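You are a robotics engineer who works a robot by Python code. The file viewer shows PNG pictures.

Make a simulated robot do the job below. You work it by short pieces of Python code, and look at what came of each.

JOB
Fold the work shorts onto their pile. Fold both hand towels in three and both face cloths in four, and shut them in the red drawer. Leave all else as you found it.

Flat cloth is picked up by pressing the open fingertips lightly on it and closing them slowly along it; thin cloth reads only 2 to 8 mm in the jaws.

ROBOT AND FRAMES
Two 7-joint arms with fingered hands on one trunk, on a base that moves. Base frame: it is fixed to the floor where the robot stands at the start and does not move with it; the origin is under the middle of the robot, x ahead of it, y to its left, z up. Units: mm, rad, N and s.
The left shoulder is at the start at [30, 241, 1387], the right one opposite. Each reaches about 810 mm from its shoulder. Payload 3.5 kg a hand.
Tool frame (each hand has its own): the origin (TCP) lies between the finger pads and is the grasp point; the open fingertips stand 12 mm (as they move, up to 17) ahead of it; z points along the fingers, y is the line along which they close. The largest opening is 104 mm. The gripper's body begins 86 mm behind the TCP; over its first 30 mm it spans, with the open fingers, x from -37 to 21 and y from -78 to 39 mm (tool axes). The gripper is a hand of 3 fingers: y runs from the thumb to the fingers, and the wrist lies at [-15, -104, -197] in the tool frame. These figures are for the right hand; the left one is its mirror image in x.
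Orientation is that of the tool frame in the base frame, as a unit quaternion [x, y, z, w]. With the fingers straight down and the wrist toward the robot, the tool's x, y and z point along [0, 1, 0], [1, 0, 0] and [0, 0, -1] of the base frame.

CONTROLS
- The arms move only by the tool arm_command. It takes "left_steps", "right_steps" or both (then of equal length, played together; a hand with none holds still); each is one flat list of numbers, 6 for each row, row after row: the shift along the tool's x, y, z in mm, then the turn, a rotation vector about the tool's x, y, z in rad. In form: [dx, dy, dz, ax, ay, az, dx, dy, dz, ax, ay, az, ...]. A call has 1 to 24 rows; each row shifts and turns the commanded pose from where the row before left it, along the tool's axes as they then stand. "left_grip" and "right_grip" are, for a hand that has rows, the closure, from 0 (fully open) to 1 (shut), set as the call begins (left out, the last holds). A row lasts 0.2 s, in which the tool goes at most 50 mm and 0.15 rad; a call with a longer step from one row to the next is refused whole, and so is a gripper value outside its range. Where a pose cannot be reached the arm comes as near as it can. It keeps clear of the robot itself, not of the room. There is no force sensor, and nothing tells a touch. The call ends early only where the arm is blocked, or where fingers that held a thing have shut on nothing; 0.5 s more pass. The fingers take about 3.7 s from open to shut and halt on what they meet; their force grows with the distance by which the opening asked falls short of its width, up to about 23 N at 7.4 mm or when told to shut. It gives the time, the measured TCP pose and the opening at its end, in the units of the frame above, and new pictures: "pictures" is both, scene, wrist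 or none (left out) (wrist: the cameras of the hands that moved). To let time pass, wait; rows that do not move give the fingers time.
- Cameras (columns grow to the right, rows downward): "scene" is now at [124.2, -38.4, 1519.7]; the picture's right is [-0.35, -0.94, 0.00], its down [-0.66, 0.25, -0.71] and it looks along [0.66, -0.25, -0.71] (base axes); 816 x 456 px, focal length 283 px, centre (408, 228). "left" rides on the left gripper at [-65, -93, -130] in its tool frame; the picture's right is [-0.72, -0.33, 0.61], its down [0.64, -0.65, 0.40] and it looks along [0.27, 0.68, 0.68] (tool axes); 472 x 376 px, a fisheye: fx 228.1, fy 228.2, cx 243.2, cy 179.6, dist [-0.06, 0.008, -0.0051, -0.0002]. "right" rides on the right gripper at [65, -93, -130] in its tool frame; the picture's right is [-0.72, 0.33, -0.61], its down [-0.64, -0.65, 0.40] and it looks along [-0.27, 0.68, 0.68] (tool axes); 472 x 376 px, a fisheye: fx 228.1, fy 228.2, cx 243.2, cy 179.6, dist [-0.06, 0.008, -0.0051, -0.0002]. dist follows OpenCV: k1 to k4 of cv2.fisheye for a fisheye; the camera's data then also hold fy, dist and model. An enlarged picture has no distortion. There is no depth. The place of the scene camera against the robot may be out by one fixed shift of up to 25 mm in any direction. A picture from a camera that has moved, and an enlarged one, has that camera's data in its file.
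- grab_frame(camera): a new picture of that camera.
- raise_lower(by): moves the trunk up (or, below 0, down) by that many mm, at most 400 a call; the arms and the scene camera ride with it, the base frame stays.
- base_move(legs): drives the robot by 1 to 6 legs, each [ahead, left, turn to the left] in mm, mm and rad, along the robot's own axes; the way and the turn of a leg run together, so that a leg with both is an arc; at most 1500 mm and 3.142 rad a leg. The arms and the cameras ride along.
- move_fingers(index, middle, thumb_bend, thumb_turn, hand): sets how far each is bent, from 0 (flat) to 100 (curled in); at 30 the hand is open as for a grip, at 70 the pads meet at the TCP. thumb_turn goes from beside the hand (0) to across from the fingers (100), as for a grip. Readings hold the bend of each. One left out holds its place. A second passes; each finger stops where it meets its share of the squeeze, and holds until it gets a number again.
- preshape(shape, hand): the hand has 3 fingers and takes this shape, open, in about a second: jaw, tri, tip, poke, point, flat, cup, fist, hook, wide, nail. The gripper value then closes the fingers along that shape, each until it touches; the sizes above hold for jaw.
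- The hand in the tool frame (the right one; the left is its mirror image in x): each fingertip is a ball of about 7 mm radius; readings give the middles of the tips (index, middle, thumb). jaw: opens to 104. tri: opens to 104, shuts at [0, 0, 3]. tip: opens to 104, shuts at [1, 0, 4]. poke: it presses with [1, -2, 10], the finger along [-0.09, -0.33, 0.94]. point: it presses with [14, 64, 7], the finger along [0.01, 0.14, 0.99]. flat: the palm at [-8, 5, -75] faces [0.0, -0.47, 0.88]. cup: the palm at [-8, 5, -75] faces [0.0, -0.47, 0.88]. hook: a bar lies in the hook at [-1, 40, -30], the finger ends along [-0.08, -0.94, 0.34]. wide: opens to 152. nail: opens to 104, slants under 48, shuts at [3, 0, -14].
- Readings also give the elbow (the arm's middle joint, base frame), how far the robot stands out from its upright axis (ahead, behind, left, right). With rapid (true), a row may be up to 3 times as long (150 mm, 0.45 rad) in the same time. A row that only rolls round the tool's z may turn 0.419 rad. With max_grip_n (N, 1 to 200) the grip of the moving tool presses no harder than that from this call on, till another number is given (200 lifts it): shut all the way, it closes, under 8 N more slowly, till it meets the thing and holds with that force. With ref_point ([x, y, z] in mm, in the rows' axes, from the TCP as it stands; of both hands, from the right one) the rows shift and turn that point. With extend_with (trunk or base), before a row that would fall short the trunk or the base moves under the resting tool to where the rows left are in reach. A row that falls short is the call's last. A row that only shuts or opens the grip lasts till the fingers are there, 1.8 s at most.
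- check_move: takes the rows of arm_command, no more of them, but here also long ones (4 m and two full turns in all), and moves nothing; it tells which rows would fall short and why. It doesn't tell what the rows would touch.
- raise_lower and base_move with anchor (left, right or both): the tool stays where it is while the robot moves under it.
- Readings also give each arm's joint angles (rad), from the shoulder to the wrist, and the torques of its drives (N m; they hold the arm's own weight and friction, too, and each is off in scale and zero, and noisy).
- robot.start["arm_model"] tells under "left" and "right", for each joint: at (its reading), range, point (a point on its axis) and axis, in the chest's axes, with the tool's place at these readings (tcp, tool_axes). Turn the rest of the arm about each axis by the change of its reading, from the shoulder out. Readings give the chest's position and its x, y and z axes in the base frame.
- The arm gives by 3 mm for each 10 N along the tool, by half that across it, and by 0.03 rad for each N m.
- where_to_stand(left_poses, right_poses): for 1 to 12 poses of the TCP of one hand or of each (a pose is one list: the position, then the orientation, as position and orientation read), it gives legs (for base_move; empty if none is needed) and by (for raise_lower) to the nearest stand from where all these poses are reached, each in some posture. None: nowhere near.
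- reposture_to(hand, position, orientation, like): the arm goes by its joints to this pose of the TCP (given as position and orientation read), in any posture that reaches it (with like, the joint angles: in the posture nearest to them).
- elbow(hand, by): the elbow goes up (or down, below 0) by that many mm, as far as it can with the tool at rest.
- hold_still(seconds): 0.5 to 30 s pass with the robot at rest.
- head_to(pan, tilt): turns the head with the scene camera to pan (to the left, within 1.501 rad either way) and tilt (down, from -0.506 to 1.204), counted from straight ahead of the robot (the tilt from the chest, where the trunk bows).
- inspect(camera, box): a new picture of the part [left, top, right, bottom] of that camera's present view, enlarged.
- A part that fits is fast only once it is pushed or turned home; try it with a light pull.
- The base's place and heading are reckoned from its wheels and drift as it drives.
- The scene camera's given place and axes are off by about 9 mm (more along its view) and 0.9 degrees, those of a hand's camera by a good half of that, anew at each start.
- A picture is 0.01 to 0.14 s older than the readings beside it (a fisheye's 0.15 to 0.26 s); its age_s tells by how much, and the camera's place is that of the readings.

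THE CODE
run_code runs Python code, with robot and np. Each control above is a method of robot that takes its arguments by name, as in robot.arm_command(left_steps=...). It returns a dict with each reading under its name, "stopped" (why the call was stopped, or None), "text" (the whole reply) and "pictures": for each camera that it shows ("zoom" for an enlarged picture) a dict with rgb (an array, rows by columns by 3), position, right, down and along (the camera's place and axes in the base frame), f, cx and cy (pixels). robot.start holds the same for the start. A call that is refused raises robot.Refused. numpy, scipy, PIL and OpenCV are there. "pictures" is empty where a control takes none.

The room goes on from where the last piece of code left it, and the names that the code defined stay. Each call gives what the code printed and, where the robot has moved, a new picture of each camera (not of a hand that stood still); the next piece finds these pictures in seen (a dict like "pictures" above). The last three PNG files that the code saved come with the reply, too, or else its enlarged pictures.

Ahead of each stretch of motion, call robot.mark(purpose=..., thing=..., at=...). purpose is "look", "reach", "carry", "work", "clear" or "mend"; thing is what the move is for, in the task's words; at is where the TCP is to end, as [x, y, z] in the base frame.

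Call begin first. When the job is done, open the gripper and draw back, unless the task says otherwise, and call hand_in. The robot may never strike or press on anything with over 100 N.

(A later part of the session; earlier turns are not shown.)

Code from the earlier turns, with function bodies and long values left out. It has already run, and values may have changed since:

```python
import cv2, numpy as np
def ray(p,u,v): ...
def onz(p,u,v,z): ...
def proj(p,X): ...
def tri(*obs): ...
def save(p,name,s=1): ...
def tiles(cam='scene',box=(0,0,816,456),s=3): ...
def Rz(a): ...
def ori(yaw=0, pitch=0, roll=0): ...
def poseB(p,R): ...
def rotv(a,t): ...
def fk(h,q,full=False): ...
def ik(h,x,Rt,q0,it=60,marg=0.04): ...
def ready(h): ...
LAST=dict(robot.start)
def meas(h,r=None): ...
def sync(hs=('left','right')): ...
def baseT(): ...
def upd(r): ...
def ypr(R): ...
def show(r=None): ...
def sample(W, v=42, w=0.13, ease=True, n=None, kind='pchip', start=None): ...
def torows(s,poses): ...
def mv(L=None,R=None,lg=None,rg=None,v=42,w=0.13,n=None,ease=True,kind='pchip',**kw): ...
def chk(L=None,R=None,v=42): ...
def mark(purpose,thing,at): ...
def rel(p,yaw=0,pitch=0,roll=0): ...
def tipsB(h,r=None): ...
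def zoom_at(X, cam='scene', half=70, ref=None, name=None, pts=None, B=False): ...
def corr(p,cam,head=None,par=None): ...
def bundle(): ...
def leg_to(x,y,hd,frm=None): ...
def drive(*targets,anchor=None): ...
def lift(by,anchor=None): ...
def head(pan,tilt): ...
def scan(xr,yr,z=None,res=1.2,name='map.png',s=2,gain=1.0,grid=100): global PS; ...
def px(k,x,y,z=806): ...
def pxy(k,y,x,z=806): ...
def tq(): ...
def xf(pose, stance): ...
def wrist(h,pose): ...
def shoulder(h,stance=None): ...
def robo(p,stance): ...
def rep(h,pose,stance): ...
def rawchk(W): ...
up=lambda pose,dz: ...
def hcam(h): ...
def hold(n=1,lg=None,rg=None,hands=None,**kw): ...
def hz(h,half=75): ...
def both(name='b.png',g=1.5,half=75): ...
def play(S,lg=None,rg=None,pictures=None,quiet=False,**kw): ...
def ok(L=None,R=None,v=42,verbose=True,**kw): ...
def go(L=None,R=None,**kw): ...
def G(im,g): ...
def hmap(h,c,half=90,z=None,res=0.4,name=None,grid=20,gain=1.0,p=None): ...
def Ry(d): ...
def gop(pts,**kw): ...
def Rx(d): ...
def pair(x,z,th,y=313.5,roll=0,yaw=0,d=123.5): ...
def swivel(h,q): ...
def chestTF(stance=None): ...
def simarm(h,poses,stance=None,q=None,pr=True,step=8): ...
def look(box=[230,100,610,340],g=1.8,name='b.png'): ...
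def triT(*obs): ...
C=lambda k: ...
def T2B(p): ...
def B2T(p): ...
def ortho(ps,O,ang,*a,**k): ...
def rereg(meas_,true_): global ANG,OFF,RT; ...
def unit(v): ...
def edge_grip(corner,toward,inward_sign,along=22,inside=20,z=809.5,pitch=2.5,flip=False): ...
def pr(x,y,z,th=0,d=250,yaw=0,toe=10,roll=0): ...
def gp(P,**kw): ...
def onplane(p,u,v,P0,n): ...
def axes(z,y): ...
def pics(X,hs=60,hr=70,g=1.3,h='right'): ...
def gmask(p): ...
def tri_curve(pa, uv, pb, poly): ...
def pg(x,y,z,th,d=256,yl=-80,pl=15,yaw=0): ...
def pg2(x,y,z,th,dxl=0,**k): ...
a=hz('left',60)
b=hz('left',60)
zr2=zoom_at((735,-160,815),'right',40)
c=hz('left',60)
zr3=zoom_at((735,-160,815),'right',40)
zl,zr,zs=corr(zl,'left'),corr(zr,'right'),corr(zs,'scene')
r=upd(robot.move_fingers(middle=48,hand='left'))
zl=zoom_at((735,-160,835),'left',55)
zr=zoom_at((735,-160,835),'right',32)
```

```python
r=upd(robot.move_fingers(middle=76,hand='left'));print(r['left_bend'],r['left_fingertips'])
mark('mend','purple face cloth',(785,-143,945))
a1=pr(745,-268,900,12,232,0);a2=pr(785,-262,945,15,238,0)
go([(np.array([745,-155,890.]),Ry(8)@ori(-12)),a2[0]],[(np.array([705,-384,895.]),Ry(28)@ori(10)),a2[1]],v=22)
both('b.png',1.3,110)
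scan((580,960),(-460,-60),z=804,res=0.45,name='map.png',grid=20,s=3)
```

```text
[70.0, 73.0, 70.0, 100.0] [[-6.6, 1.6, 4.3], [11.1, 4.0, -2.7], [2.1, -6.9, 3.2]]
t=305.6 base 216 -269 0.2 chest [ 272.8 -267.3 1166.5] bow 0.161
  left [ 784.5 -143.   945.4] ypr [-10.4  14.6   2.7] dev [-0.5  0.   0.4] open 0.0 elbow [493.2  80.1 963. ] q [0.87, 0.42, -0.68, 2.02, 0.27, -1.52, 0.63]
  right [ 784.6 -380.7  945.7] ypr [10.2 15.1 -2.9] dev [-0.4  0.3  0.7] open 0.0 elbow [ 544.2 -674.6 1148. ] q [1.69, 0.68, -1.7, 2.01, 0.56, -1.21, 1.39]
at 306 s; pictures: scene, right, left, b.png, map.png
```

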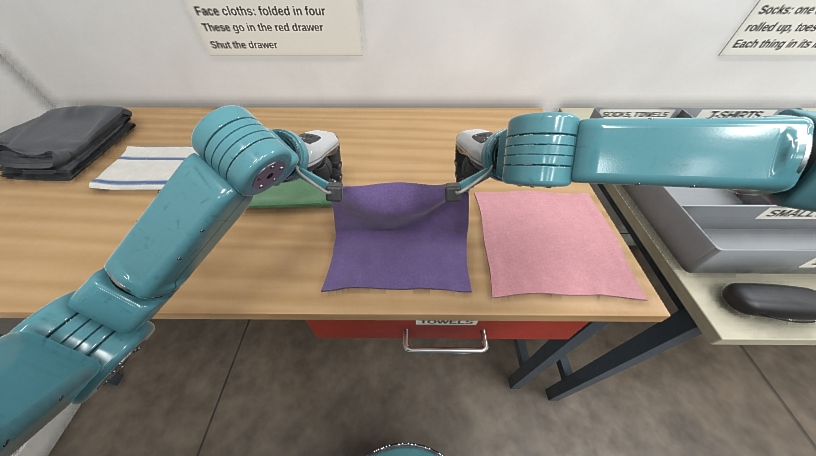

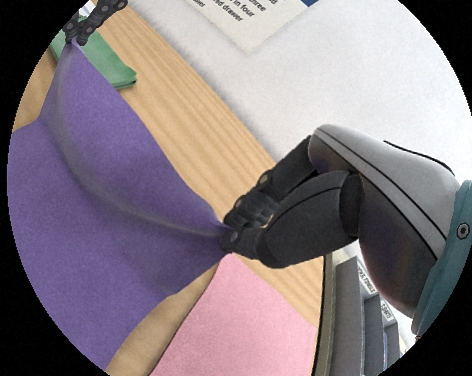

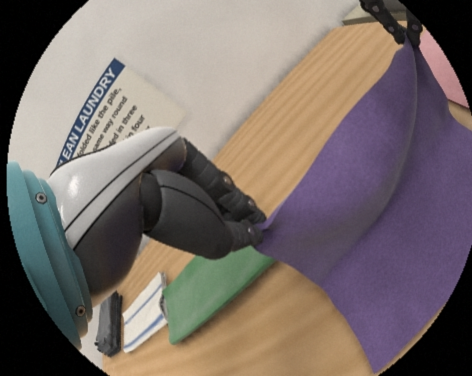

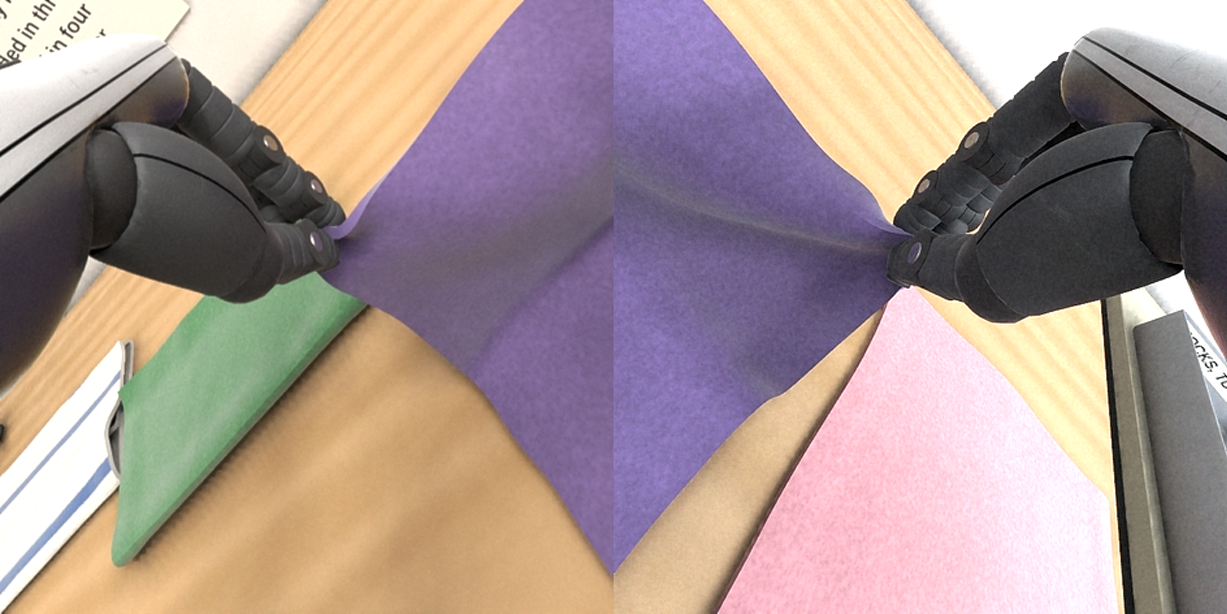

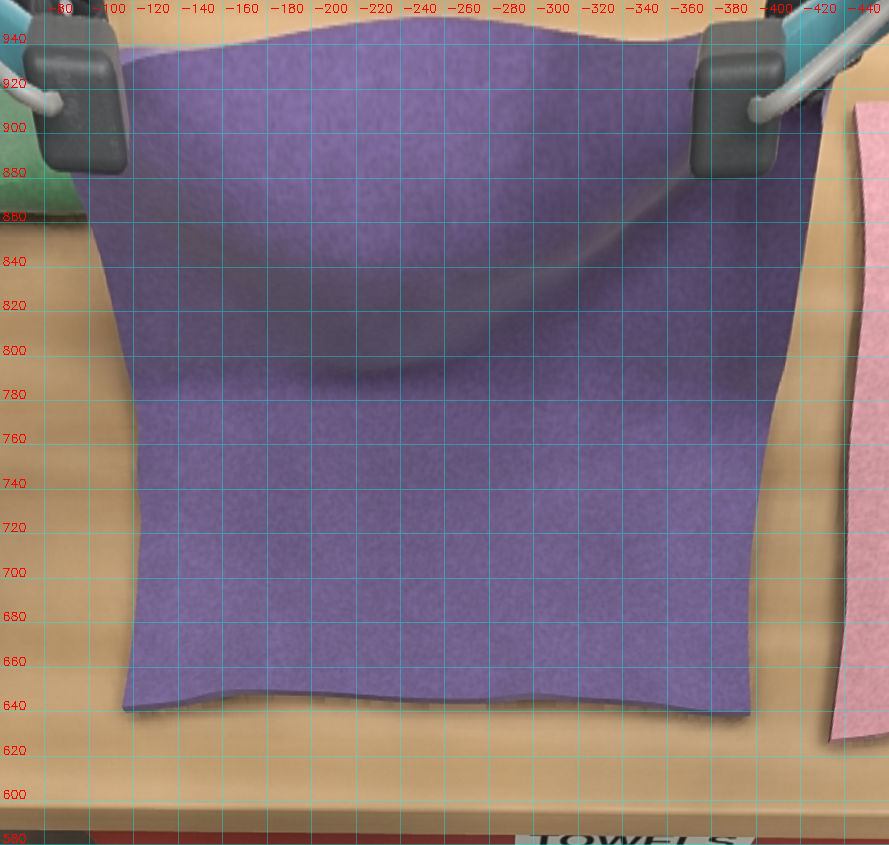

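```python
mark('work','purple face cloth',(700,-137,915))
gp([pr(745,-260,940,32,243,0),pr(700,-259,916,48,245,0)],v=22)
both('b.png',1.3,110)
scan((580,960),(-460,-60),z=804,res=0.45,name='map.png',grid=20,s=3)
```

```text
t=307.3 base 216 -269 0.2 chest [ 272.8 -267.3 1166.5] bow 0.161
  left [ 699.  -137.2  916.3] ypr [-14.7  47.3  10.6] dev [-1.  -0.7  0.3] open 0.0 elbow [344.6 130.2 910. ] q [0.29, 0.62, -0.84, 2.33, -0.74, -1.04, 1.02]
  right [ 699.4 -381.7  916.2] ypr [ 14.5  47.  -10.5] dev [-0.6 -0.2  0.2] open 0.0 elbow [ 519.6 -680.  1059. ] q [1.35, 0.69, -1.99, 2.32, -0.57, -1.65, 1.7]
at 308 s; pictures: scene, right, left, b.png, map.png
```

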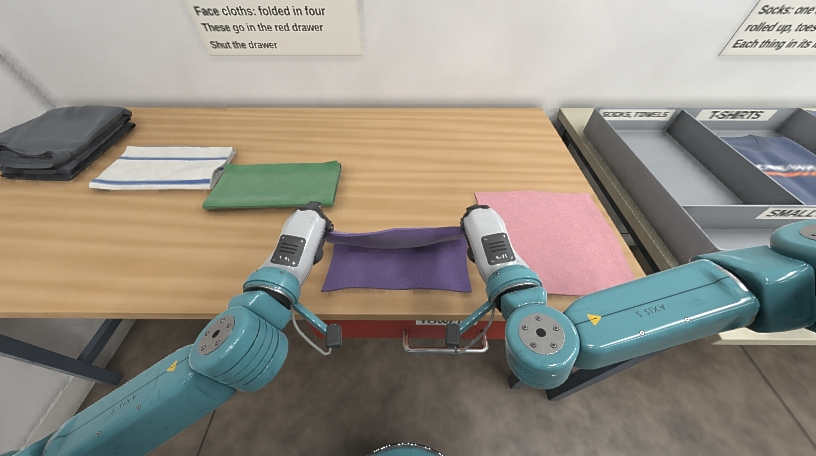

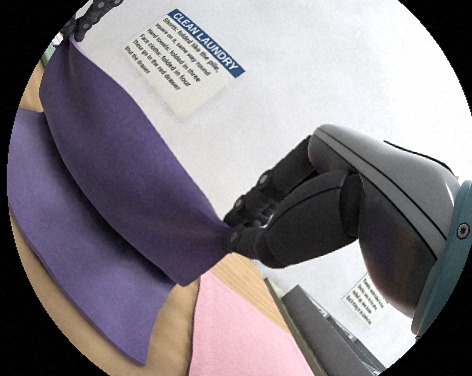

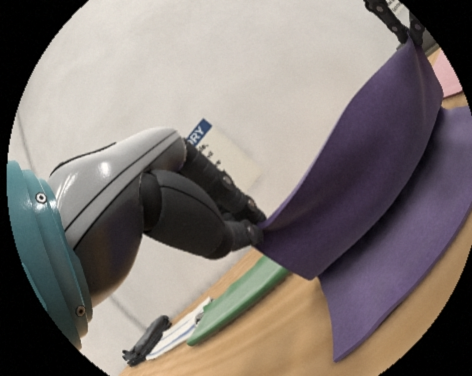

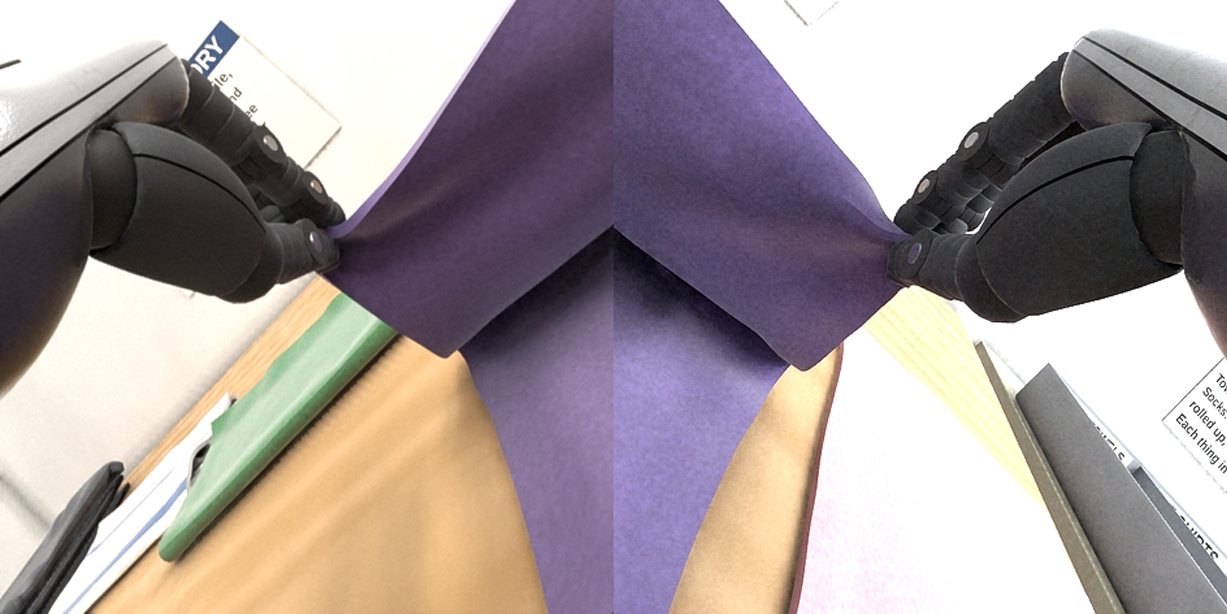

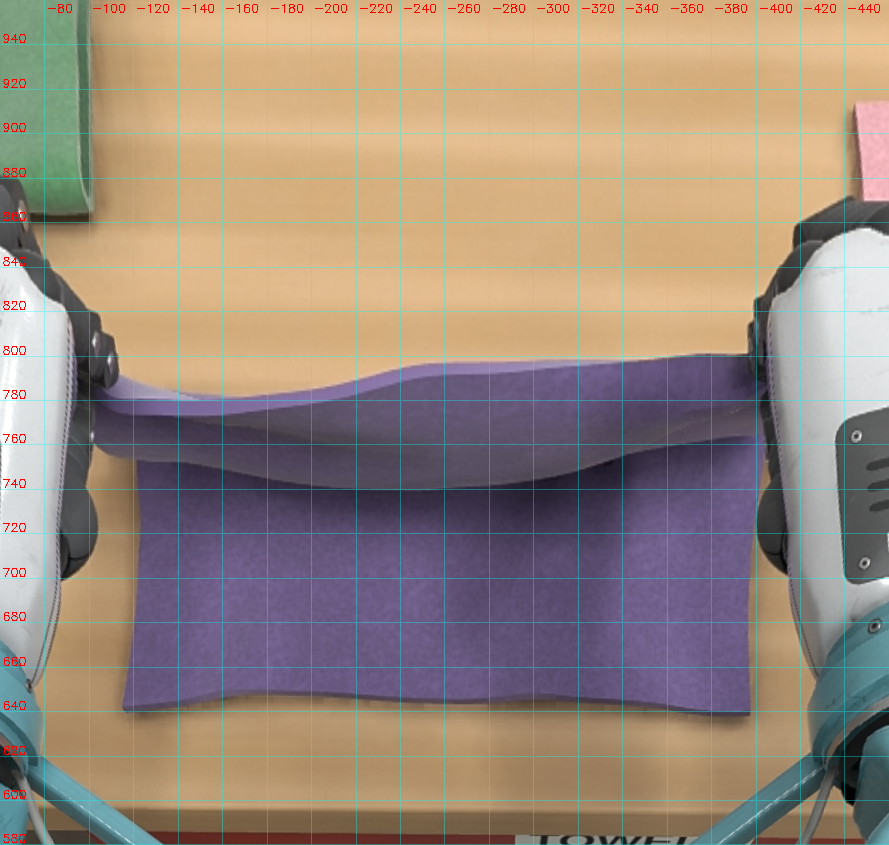

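```python
mark('mend','purple face cloth',(680,-137,862))
gp([pr(760,-259,912,42,245,0),pr(815,-260,888,35,245,0)],v=25,quiet=True)
gp([pr(770,-259,888,42,245,0),pr(720,-258,876,48,245,0),pr(678,-257,858,50,245,0)],v=22)
both('b.png',1.3,110)
scan((580,900),(-460,-60),z=808,res=0.45,name='map.png',grid=20,s=3)
```

```text
t=311.2 base 216 -269 0.2 chest [ 273.2 -267.4 1165.5] bow 0.162
  left [ 677.9 -135.3  857.9] ypr [-15.2  49.   11.4] dev [-0.1 -0.8 -0.1] open 0.0 elbow [300.7 126.9 901. ] q [0.12, 0.6, -0.84, 2.2, -1.04, -0.9, 1.24]
  right [ 676.7 -379.2  858. ] ypr [ 15.5  49.  -11.6] dev [-1.3  0.3 -0. ] open 0.0 elbow [ 509.6 -665.7 1020. ] q [1.21, 0.63, -2.09, 2.18, -0.77, -1.69, 1.78]
at 311 s; pictures: scene, right, left, b.png, map.png
```

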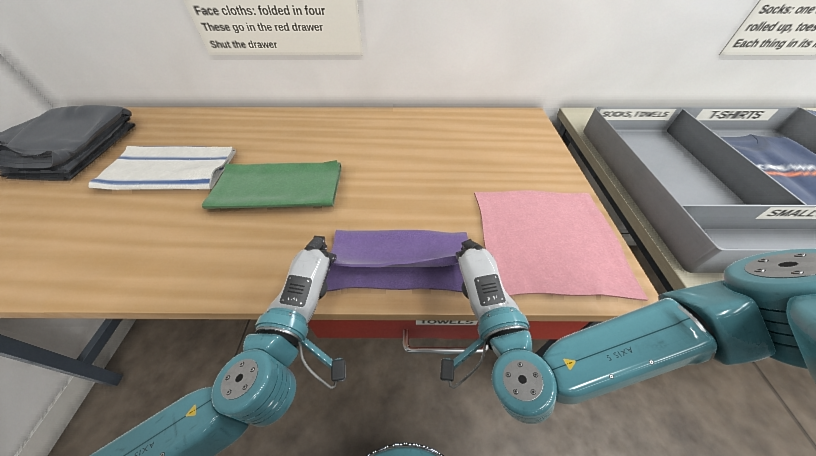

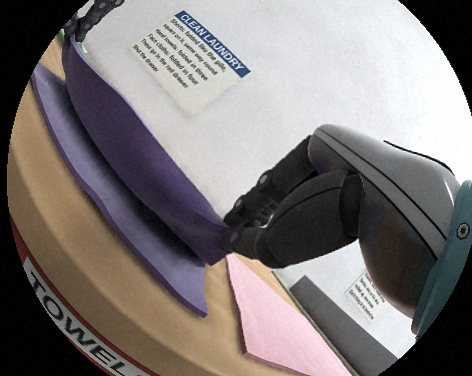

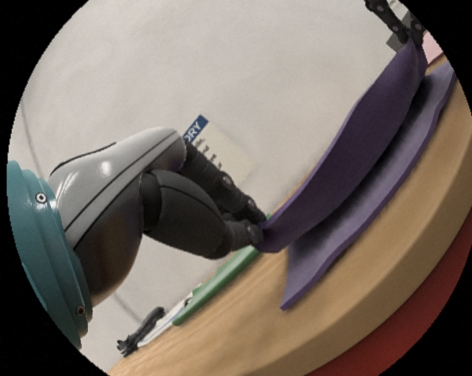

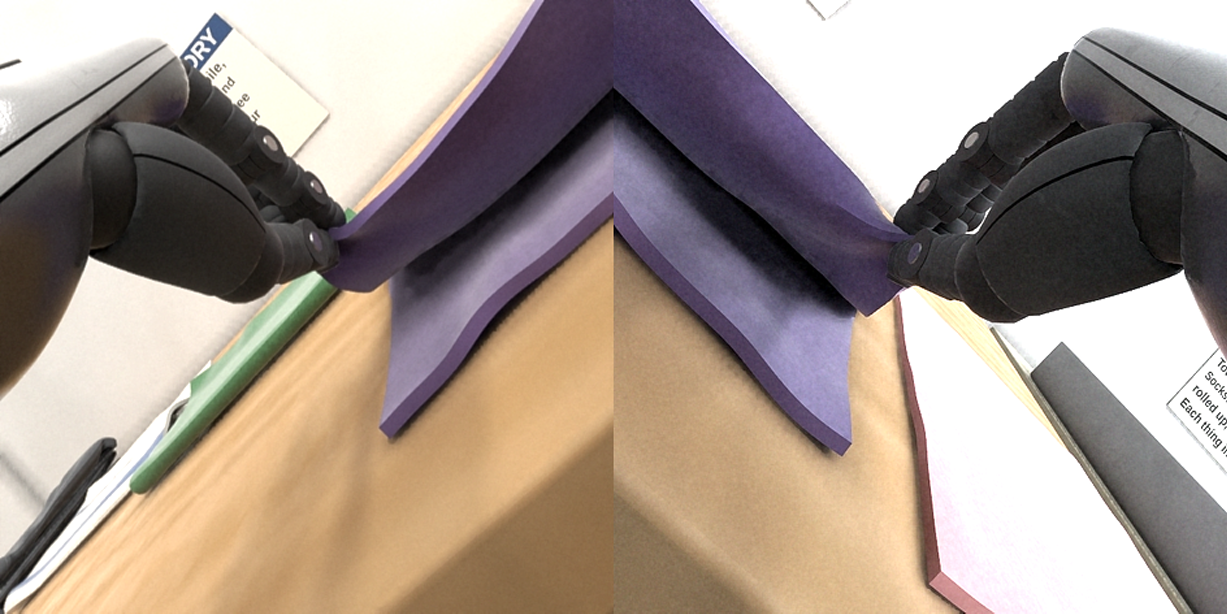

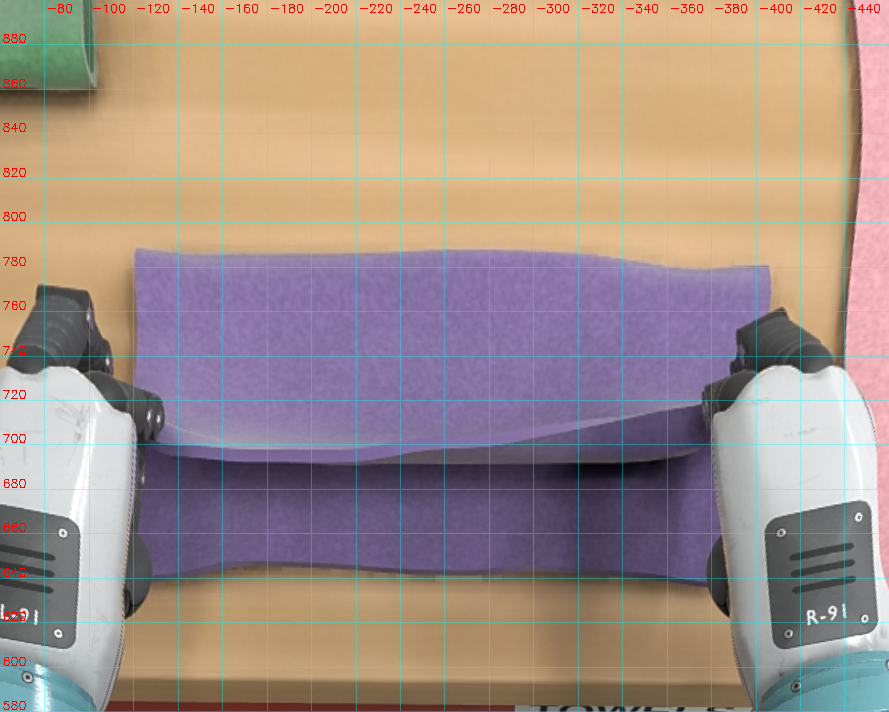

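```python
mark('work','purple face cloth',(645,-135,826))
gp([pr(656,-257,840,51,245,-0.3),pr(644,-257,826,52,245,-0.5)],v=18)
both('b.png',1.3,110)
scan((580,900),(-460,-60),z=810,res=0.45,name='map.png',grid=20,s=3)
```

```text
t=312.6 base 216 -269 0.2 chest [ 273.  -267.4 1165.8] bow 0.162
  left [ 644.5 -134.7  826.7] ypr [-16.3  51.   12.1] dev [-0.5 -0.2  0.7] open 0.0 elbow [269.6 129.7 904. ] q [0.0, 0.62, -0.87, 2.13, -1.32, -0.88, 1.45]
  right [ 641.7 -379.   826.4] ypr [ 15.2  51.1 -12.3] dev [-1.2  0.5  0.4] open 0.0 elbow [ 475.2 -663.1  977. ] q [0.99, 0.62, -2.04, 2.11, -0.97, -1.72, 1.75]
at 313 s; pictures: scene, right, left, b.png, map.png
```

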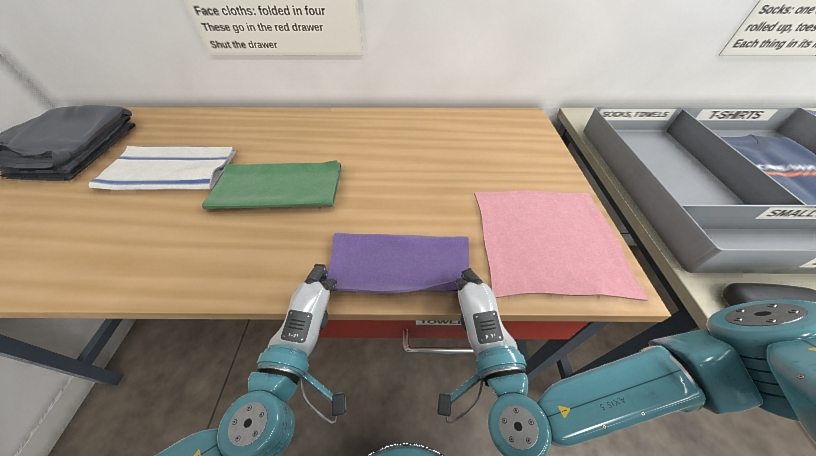

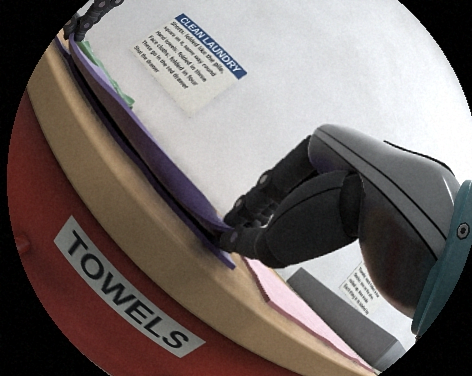

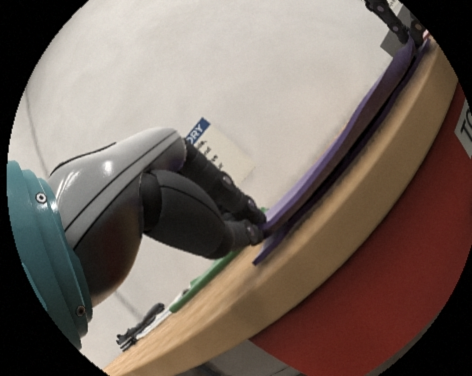

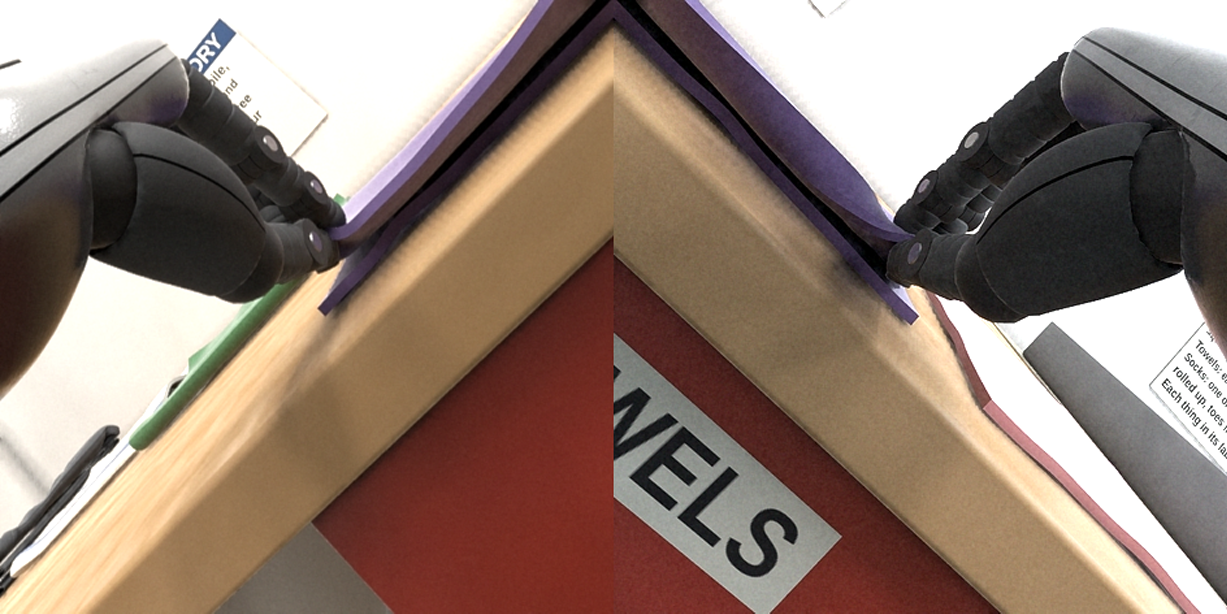

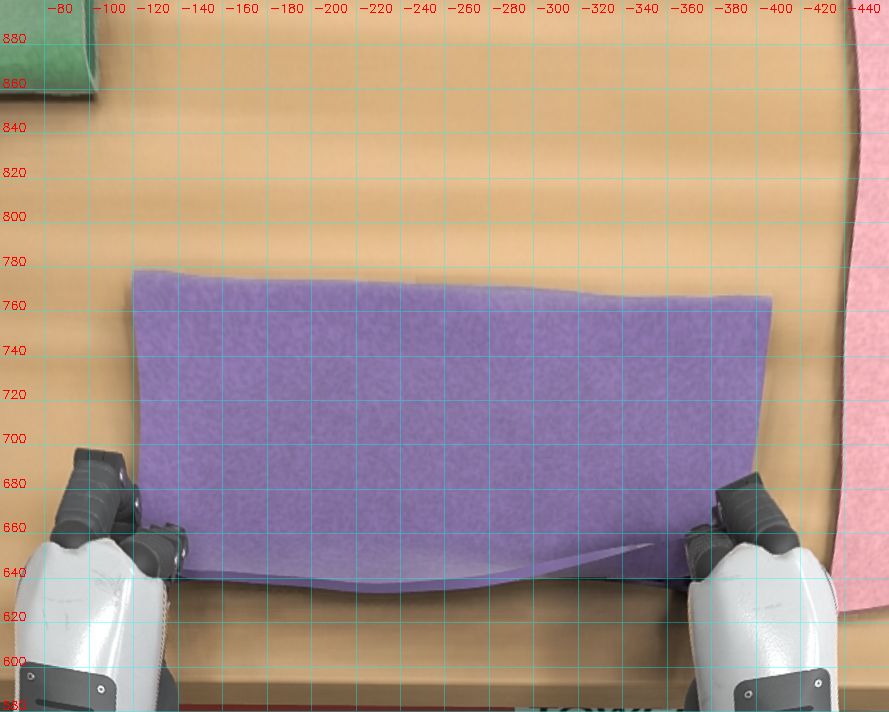

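```python
mark('mend','purple face cloth',(665,-135,834))
gp([pr(690,-258,888,48,245,0),pr(765,-259,905,40,245,0),pr(815,-259,882,36,245,1)],v=32,quiet=True)
gp([pr(770,-259,874,44,245,1.5),pr(720,-258,858,50,245,2),pr(672,-257,834,52,245,2.5)],v=25)
both('b.png',1.3,110)
scan((580,900),(-460,-60),z=810,res=0.45,name='map.png',grid=20,s=3)
```

```text
t=316.6 base 216 -269 0.2 chest [ 273.  -267.4 1165.8] bow 0.162
  left [ 666.3 -134.7  834.4] ypr [-13.4  50.9  12.5] dev [-0.4 -0.1  0.4] open 0.0 elbow [274.8 108.1 892. ] q [0.02, 0.53, -0.82, 2.11, -1.25, -0.87, 1.35]
  right [ 675.6 -378.8  833.9] ypr [ 18.7  50.9 -12.4] dev [-1.7  0.5 -0.1] open 0.0 elbow [ 476.6 -677.6  992. ] q [1.03, 0.68, -1.96, 2.09, -0.94, -1.54, 1.78]
at 317 s; pictures: scene, right, left, b.png, map.png
```

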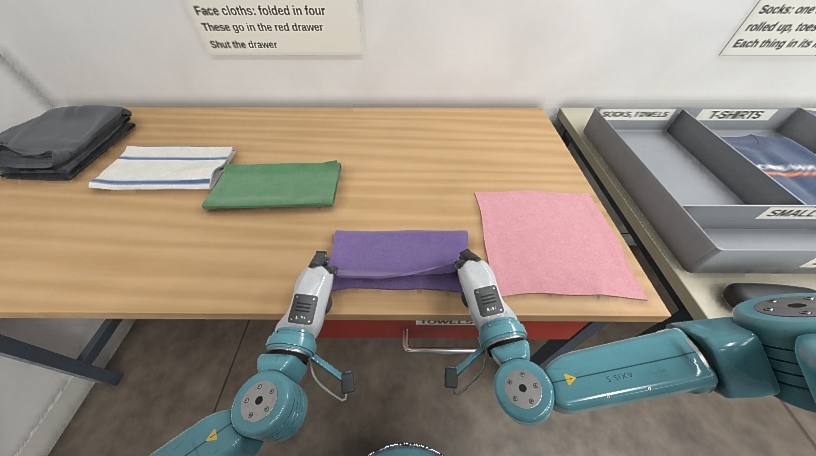

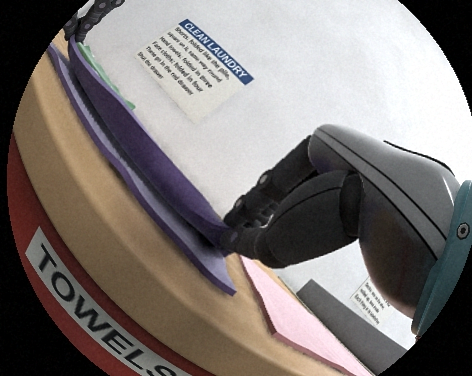

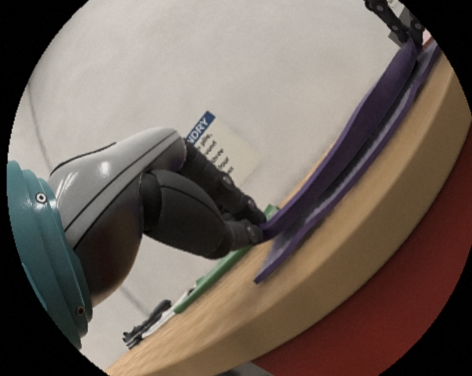

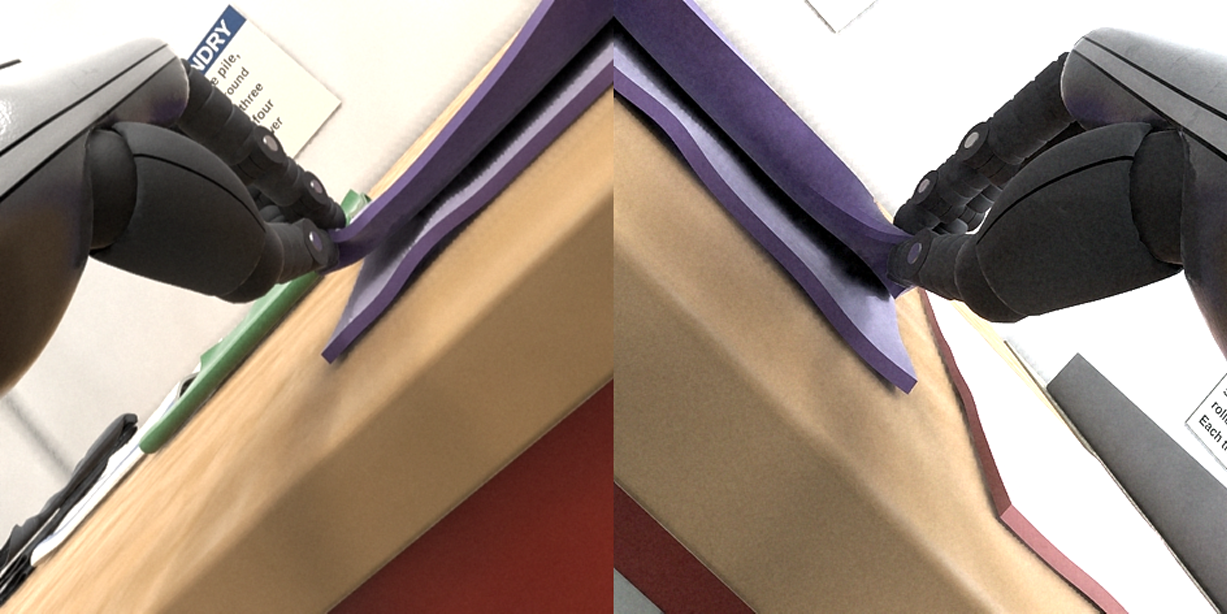

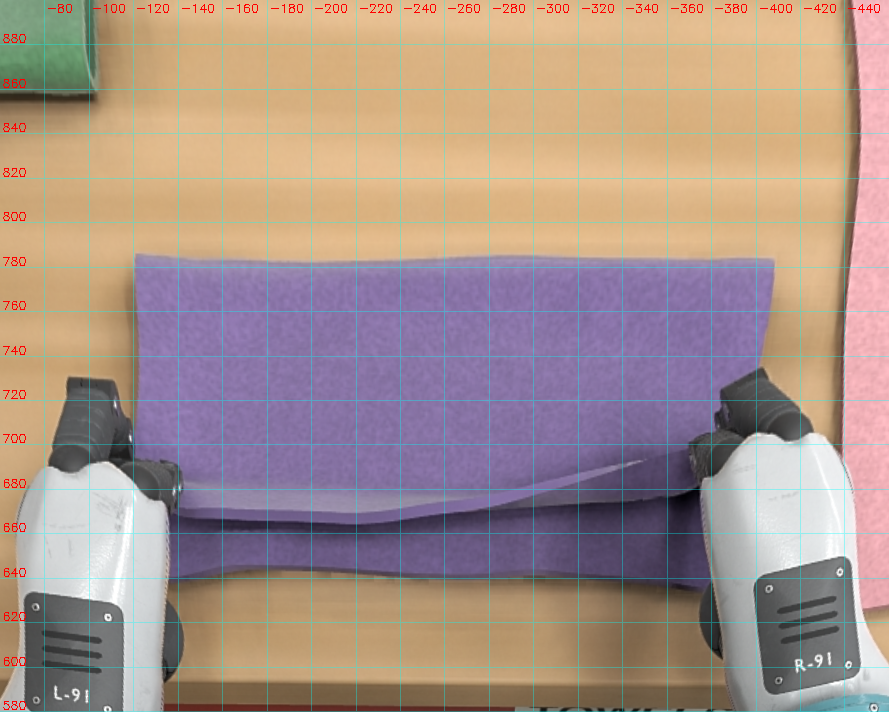

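```python
mark('work','purple face cloth',(657,-135,826))
gp([pr(661,-257,825,52,245,2)],v=15,quiet=True)
mark('clear','purple face cloth',(600,-135,850))
gp([pr(662,-257,828,52,245,2),pr(663,-257,831,52,245,2)],n=4,lg=0.8,rg=0.8,quiet=True)
gp([pr(635,-257,832,52,245,2),pr(600,-257,850,48,260,1)],v=22)
scan((580,900),(-460,-60),z=810,res=0.45,name='map.png',grid=20,s=3)
both('b.png',1.3,110)
```

```text
t=320.5 base 216 -269 0.2 chest [ 272.9 -267.4 1166.2] bow 0.161
  left [ 598.  -127.6  850.6] ypr [-13.7  47.1  10.8] dev [ 0.3 -0.6  0.6] open 21.1 elbow [234.  138.2 916. ] q [-0.14, 0.65, -0.85, 2.34, -1.25, -0.95, 1.28]
  right [ 601.  -387.6  850. ] ypr [ 15.7  47.  -11. ] dev [-1.3 -0.6 -0. ] open 21.4 elbow [ 450.6 -687.9  977. ] q [0.92, 0.72, -2.0, 2.32, -1.01, -1.71, 1.61]
at 320 s; pictures: scene, right, left, map.png, b.png
```

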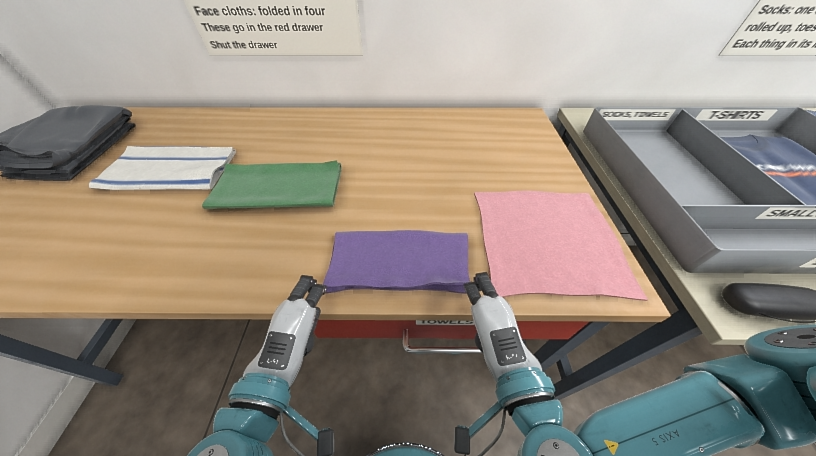

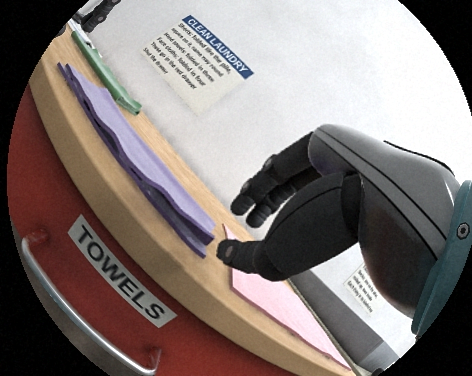

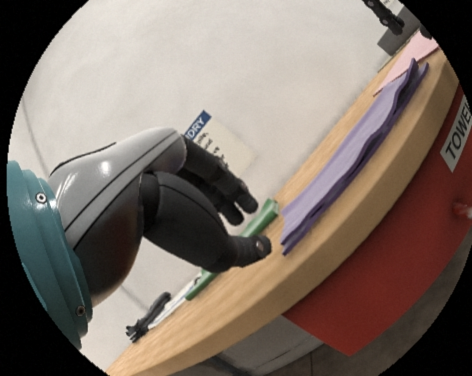

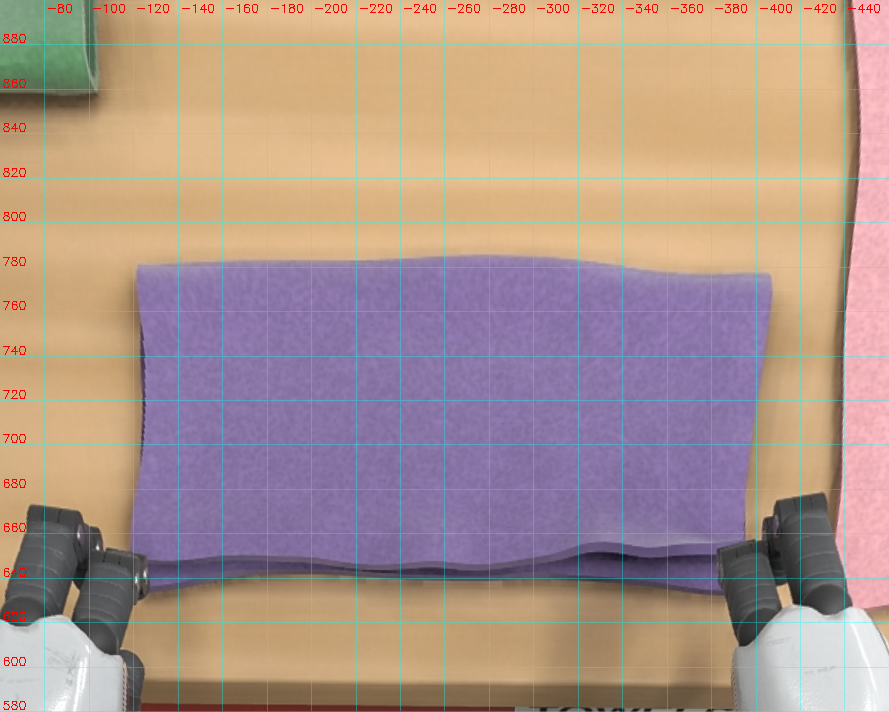

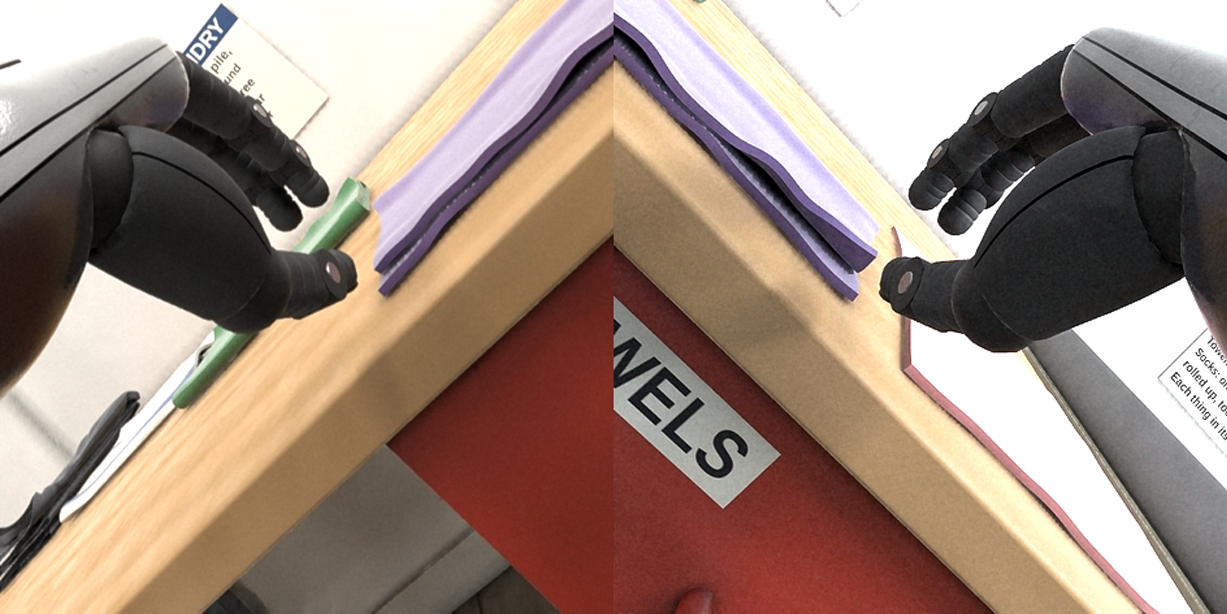

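```python
Lp=[(np.array([620,-200,900.]),ori(-40,25)),(np.array([690,-340,890.]),ori(-80,0)),(np.array([710,-385,850.]),ori(-90,-6)),(np.array([710,-385,812.]),ori(-90,-6)),
(np.array([710,-345,865.]),ori(-90,8)),(np.array([710,-280,890.]),ori(-90,25)),(np.array([710,-200,870.]),ori(-90,38)),(np.array([710,-138,838.]),ori(-90,42)),(np.array([710,-85,850.]),ori(-90,40))]
simarm('left',Lp,(216,-269,0));print(ok(Lp,None))
Rp=[(np.array([620,-470,900.]),ori(12,35)),(np.array([680,-600,940.]),ori(10,15))]
simarm('right',Rp,(216,-269,0));print(ok(None,Rp))
```

```text
l [ 620. -200.  900.] err 0 elbow [397. 180. 967.] wrist [ 493.  -74. 1035.] sw 61 [0.57, 0.83, -0.92, 2.49, 0.23, -0.98, 0.69]
l [ 690. -340.  890.] err 0 elbow [ 567.   14. 1040.] wrist [ 687. -234. 1087.] sw 67 [1.28, 0.23, -1.22, 1.57, 1.23, -1.15, -0.19]
l [ 710. -385.  850.] err 0 elbow [ 571.  -68. 1050.] wrist [ 725. -302. 1057.] sw 68 [1.32, -0.04, -1.28, 1.12, 1.33, -1.17, -0.53]
l [ 710. -385.  812.] err 0 elbow [ 564.  -74. 1034.] wrist [ 725. -302. 1019.] sw 67 [1.26, -0.06, -1.3, 1.05, 1.31, -1.11, -0.6]
l [ 710. -345.  865.] err 0 elbow [ 558.    9. 1020.] wrist [ 725. -214. 1046.] sw 62 [1.2, 0.21, -1.15, 1.38, 1.44, -1.06, -0.64]
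l [ 710. -280.  890.] err 0 elbow [517.  82. 990.] wrist [ 725. -102. 1025.] sw 56 [1.01, 0.45, -0.94, 1.53, 1.72, -1.0, -0.94]
l [ 710. -200.  870.] err 0 elbow [469. 118. 964.] wrist [725.   4. 961.] sw 52 [0.8, 0.57, -0.72, 1.42, 2.05, -1.11, -1.36]
l [ 710. -138.  838.] err 0 elbow [454. 128. 958.] wrist [725.  72. 915.] sw 51 [0.74, 0.6, -0.63, 1.23, 2.18, -1.28, -1.6]
l [710. -85. 850.] err 0 elbow [450. 151. 974.] wrist [725. 122. 934.] sw 54 [0.75, 0.69, -0.6, 1.2, 2.21, -1.37, -1.61]
24 rows: left hand would fall short: row 3, 4, 5, 6, 7 (row 3: joint 4 at its end (1 is at the shoulder); short by 9.0 mm and 0.07 rad; another posture of the arm reaches the last pose; with extend_with the robot looks for a place from which the rows are in reach)

False
r [ 620. -470.  900.] err 19 elbow [ 398. -785. 1101.] wrist [ 437. -535.  980.] sw 106 [1.33, 1.23, -2.11, 2.51, -0.72, -1.18, 1.88]
r [ 680. -600.  940.] err 0 elbow [ 316. -810. 1156.] wrist [ 533. -641. 1103.] sw 92 [2.0, 1.58, -2.08, 2.33, 0.68, -0.72, 0.98]
7 rows: right hand would fall short: row 2, 3, 4, 5, 6, 7 (row 2: joint 4 at its end (1 is at the shoulder); short by 13.0 mm and 0.035 rad; another posture of the arm reaches the last pose; with extend_with the robot looks for a place from which the rows are in reach)

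False
at 320 s; pictures: scene
```

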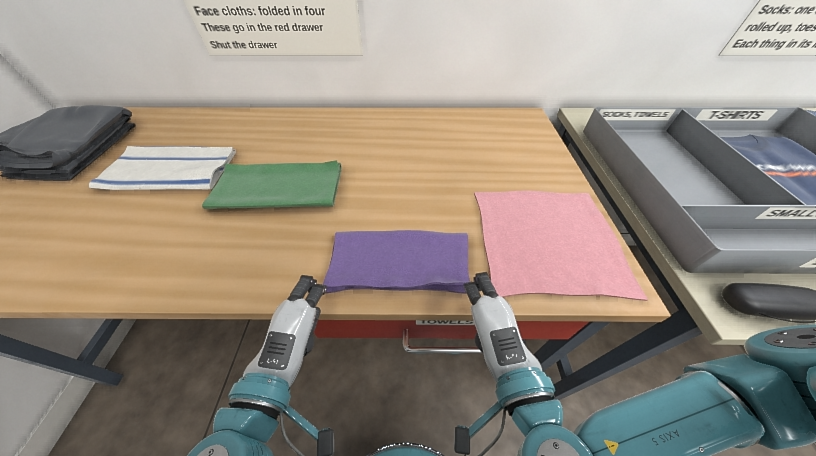

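```python
Lp=[(np.array([665,-170,885.]),ori(-32,34)),(np.array([705,-290,890.]),ori(-68,10)),(np.array([710,-384,862.]),ori(-90,-6))]
Rp=[(np.array([675,-440,888.]),ori(14,36)),(np.array([740,-540,920.]),ori(12,20)),(np.array([770,-590,930.]),ori(10,10))]
mark('reach','purple face cloth',Lp[-1][0])
go(Lp,Rp,lg=0.62,rg=0.68)
hmap('left',(710,-385),100,z=808,gain=1.3,name='h.png');
```

```text
t=323.9 base 216 -269 0.2 chest [ 273.  -267.1 1165.8] bow 0.162
  left [ 709.4 -383.6  862.4] ypr [-90.3  -6.1  -0. ] dev [-0.6  0.4  0.4] open 38.3 elbow [ 581.8  -60.2 1077. ] q [1.43, -0.02, -1.43, 1.14, 1.49, -1.09, -0.51]
  right [ 769.7 -589.5  930.6] ypr [10.2 10.   0.1] dev [-0.3  0.5  0.6] open 32.7 elbow [ 413.7 -785.1 1167. ] q [1.84, 1.25, -1.89, 1.97, 0.91, -0.71, 0.87]
at 324 s; pictures: scene, right, left, h.png
```

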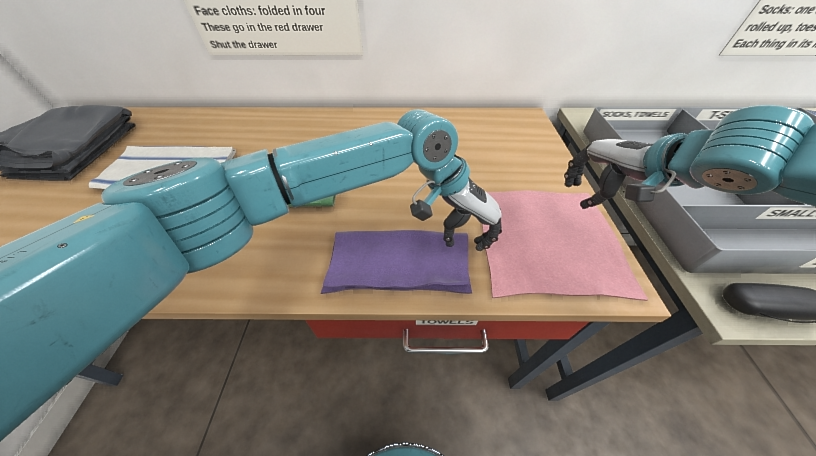

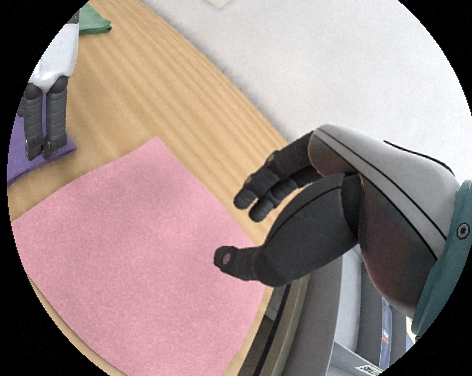

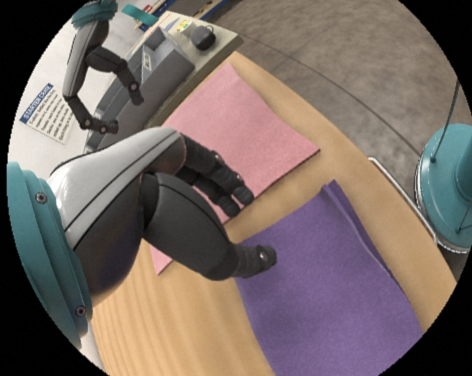

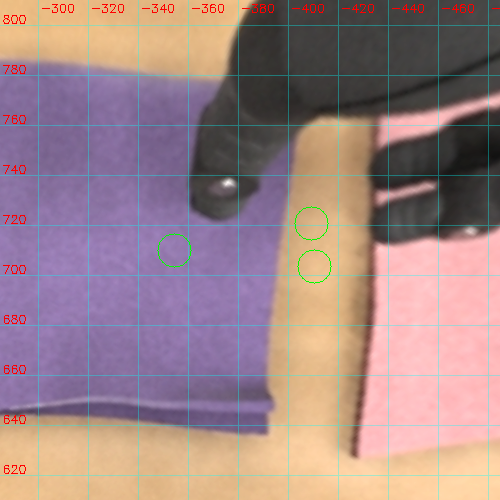

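```python
mark('reach','purple face cloth',(709,-381,812))
go([(np.array([709,-381,835.]),ori(-93,-6)),(np.array([709,-381,812.5]),ori(-93,-6))],v=25)
mark('work','purple face cloth',(709,-340,865))
hold(7,lg=1)
a=hz('left',70)
go([(np.array([709,-372,832.]),ori(-93,-2)),(np.array([709,-338,866.]),ori(-92,10))],v=22)
b=hz('left',70);save(G(np.hstack([a,b]),1.3),'b.png',1.3)
scan((580,900),(-460,-60),z=810,res=0.45,name='map.png',grid=20,s=3)
print(LAST['left_fingertips'])
```

```text
t=324.9 base 216 -269 0.2 chest [ 272.5 -267.2 1166.2] bow 0.161
  left [ 708.7 -382.   814.8] ypr [-92.9  -5.9   0.2] dev [-0.3 -1.   2.3] open 38.9 elbow [ 573.4  -68.9 1057. ] q [1.36, -0.04, -1.47, 1.04, 1.5, -1.03, -0.65]
  right [ 768.9 -589.   931. ] ypr [10.2 10.   0.1] dev [-1.1  1.   1. ] open 32.7 elbow [ 413.7 -785.1 1167. ] q [1.84, 1.25, -1.89, 1.97, 0.91, -0.71, 0.88]
t=328.2 base 216 -269 0.2 chest [ 272.8 -267.3 1166.1] bow 0.161
  left [ 709.3 -381.8  814.8] ypr [-92.8  -6.1   0.3] dev [ 0.3 -0.8  2.3] open 0.0 elbow [ 573.4  -68.9 1057. ] q [1.36, -0.04, -1.47, 1.04, 1.5, -1.03, -0.64]
  right [ 769.1 -589.   930.7] ypr [10.2 10.   0.1] dev [-0.9  1.   0.7] open 32.7 elbow [ 413.7 -785.1 1167. ] q [1.84, 1.25, -1.89, 1.97, 0.91, -0.71, 0.88]
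t=329.7 base 216 -269 0.2 chest [ 273.1 -267.5 1166.1] bow 0.162
  left [ 708.9 -338.5  866.9] ypr [-92.3  10.1   0. ] dev [-0.1 -0.5  0.9] open 0.0 elbow [ 564.6   24.4 1040. ] q [1.28, 0.26, -1.29, 1.37, 1.62, -0.96, -0.73]
  right [ 769.2 -589.4  930.5] ypr [10.2 10.   0.3] dev [-0.8  0.6  0.5] open 32.7 elbow [ 412.7 -785.5 1167. ] q [1.84, 1.25, -1.89, 1.97, 0.91, -0.71, 0.88]
[[-7.1, 2.5, 3.3], [6.1, 3.8, 5.1], [-0.7, -15.2, 3.4]]
at 330 s; pictures: scene, left, b.png, map.png
```

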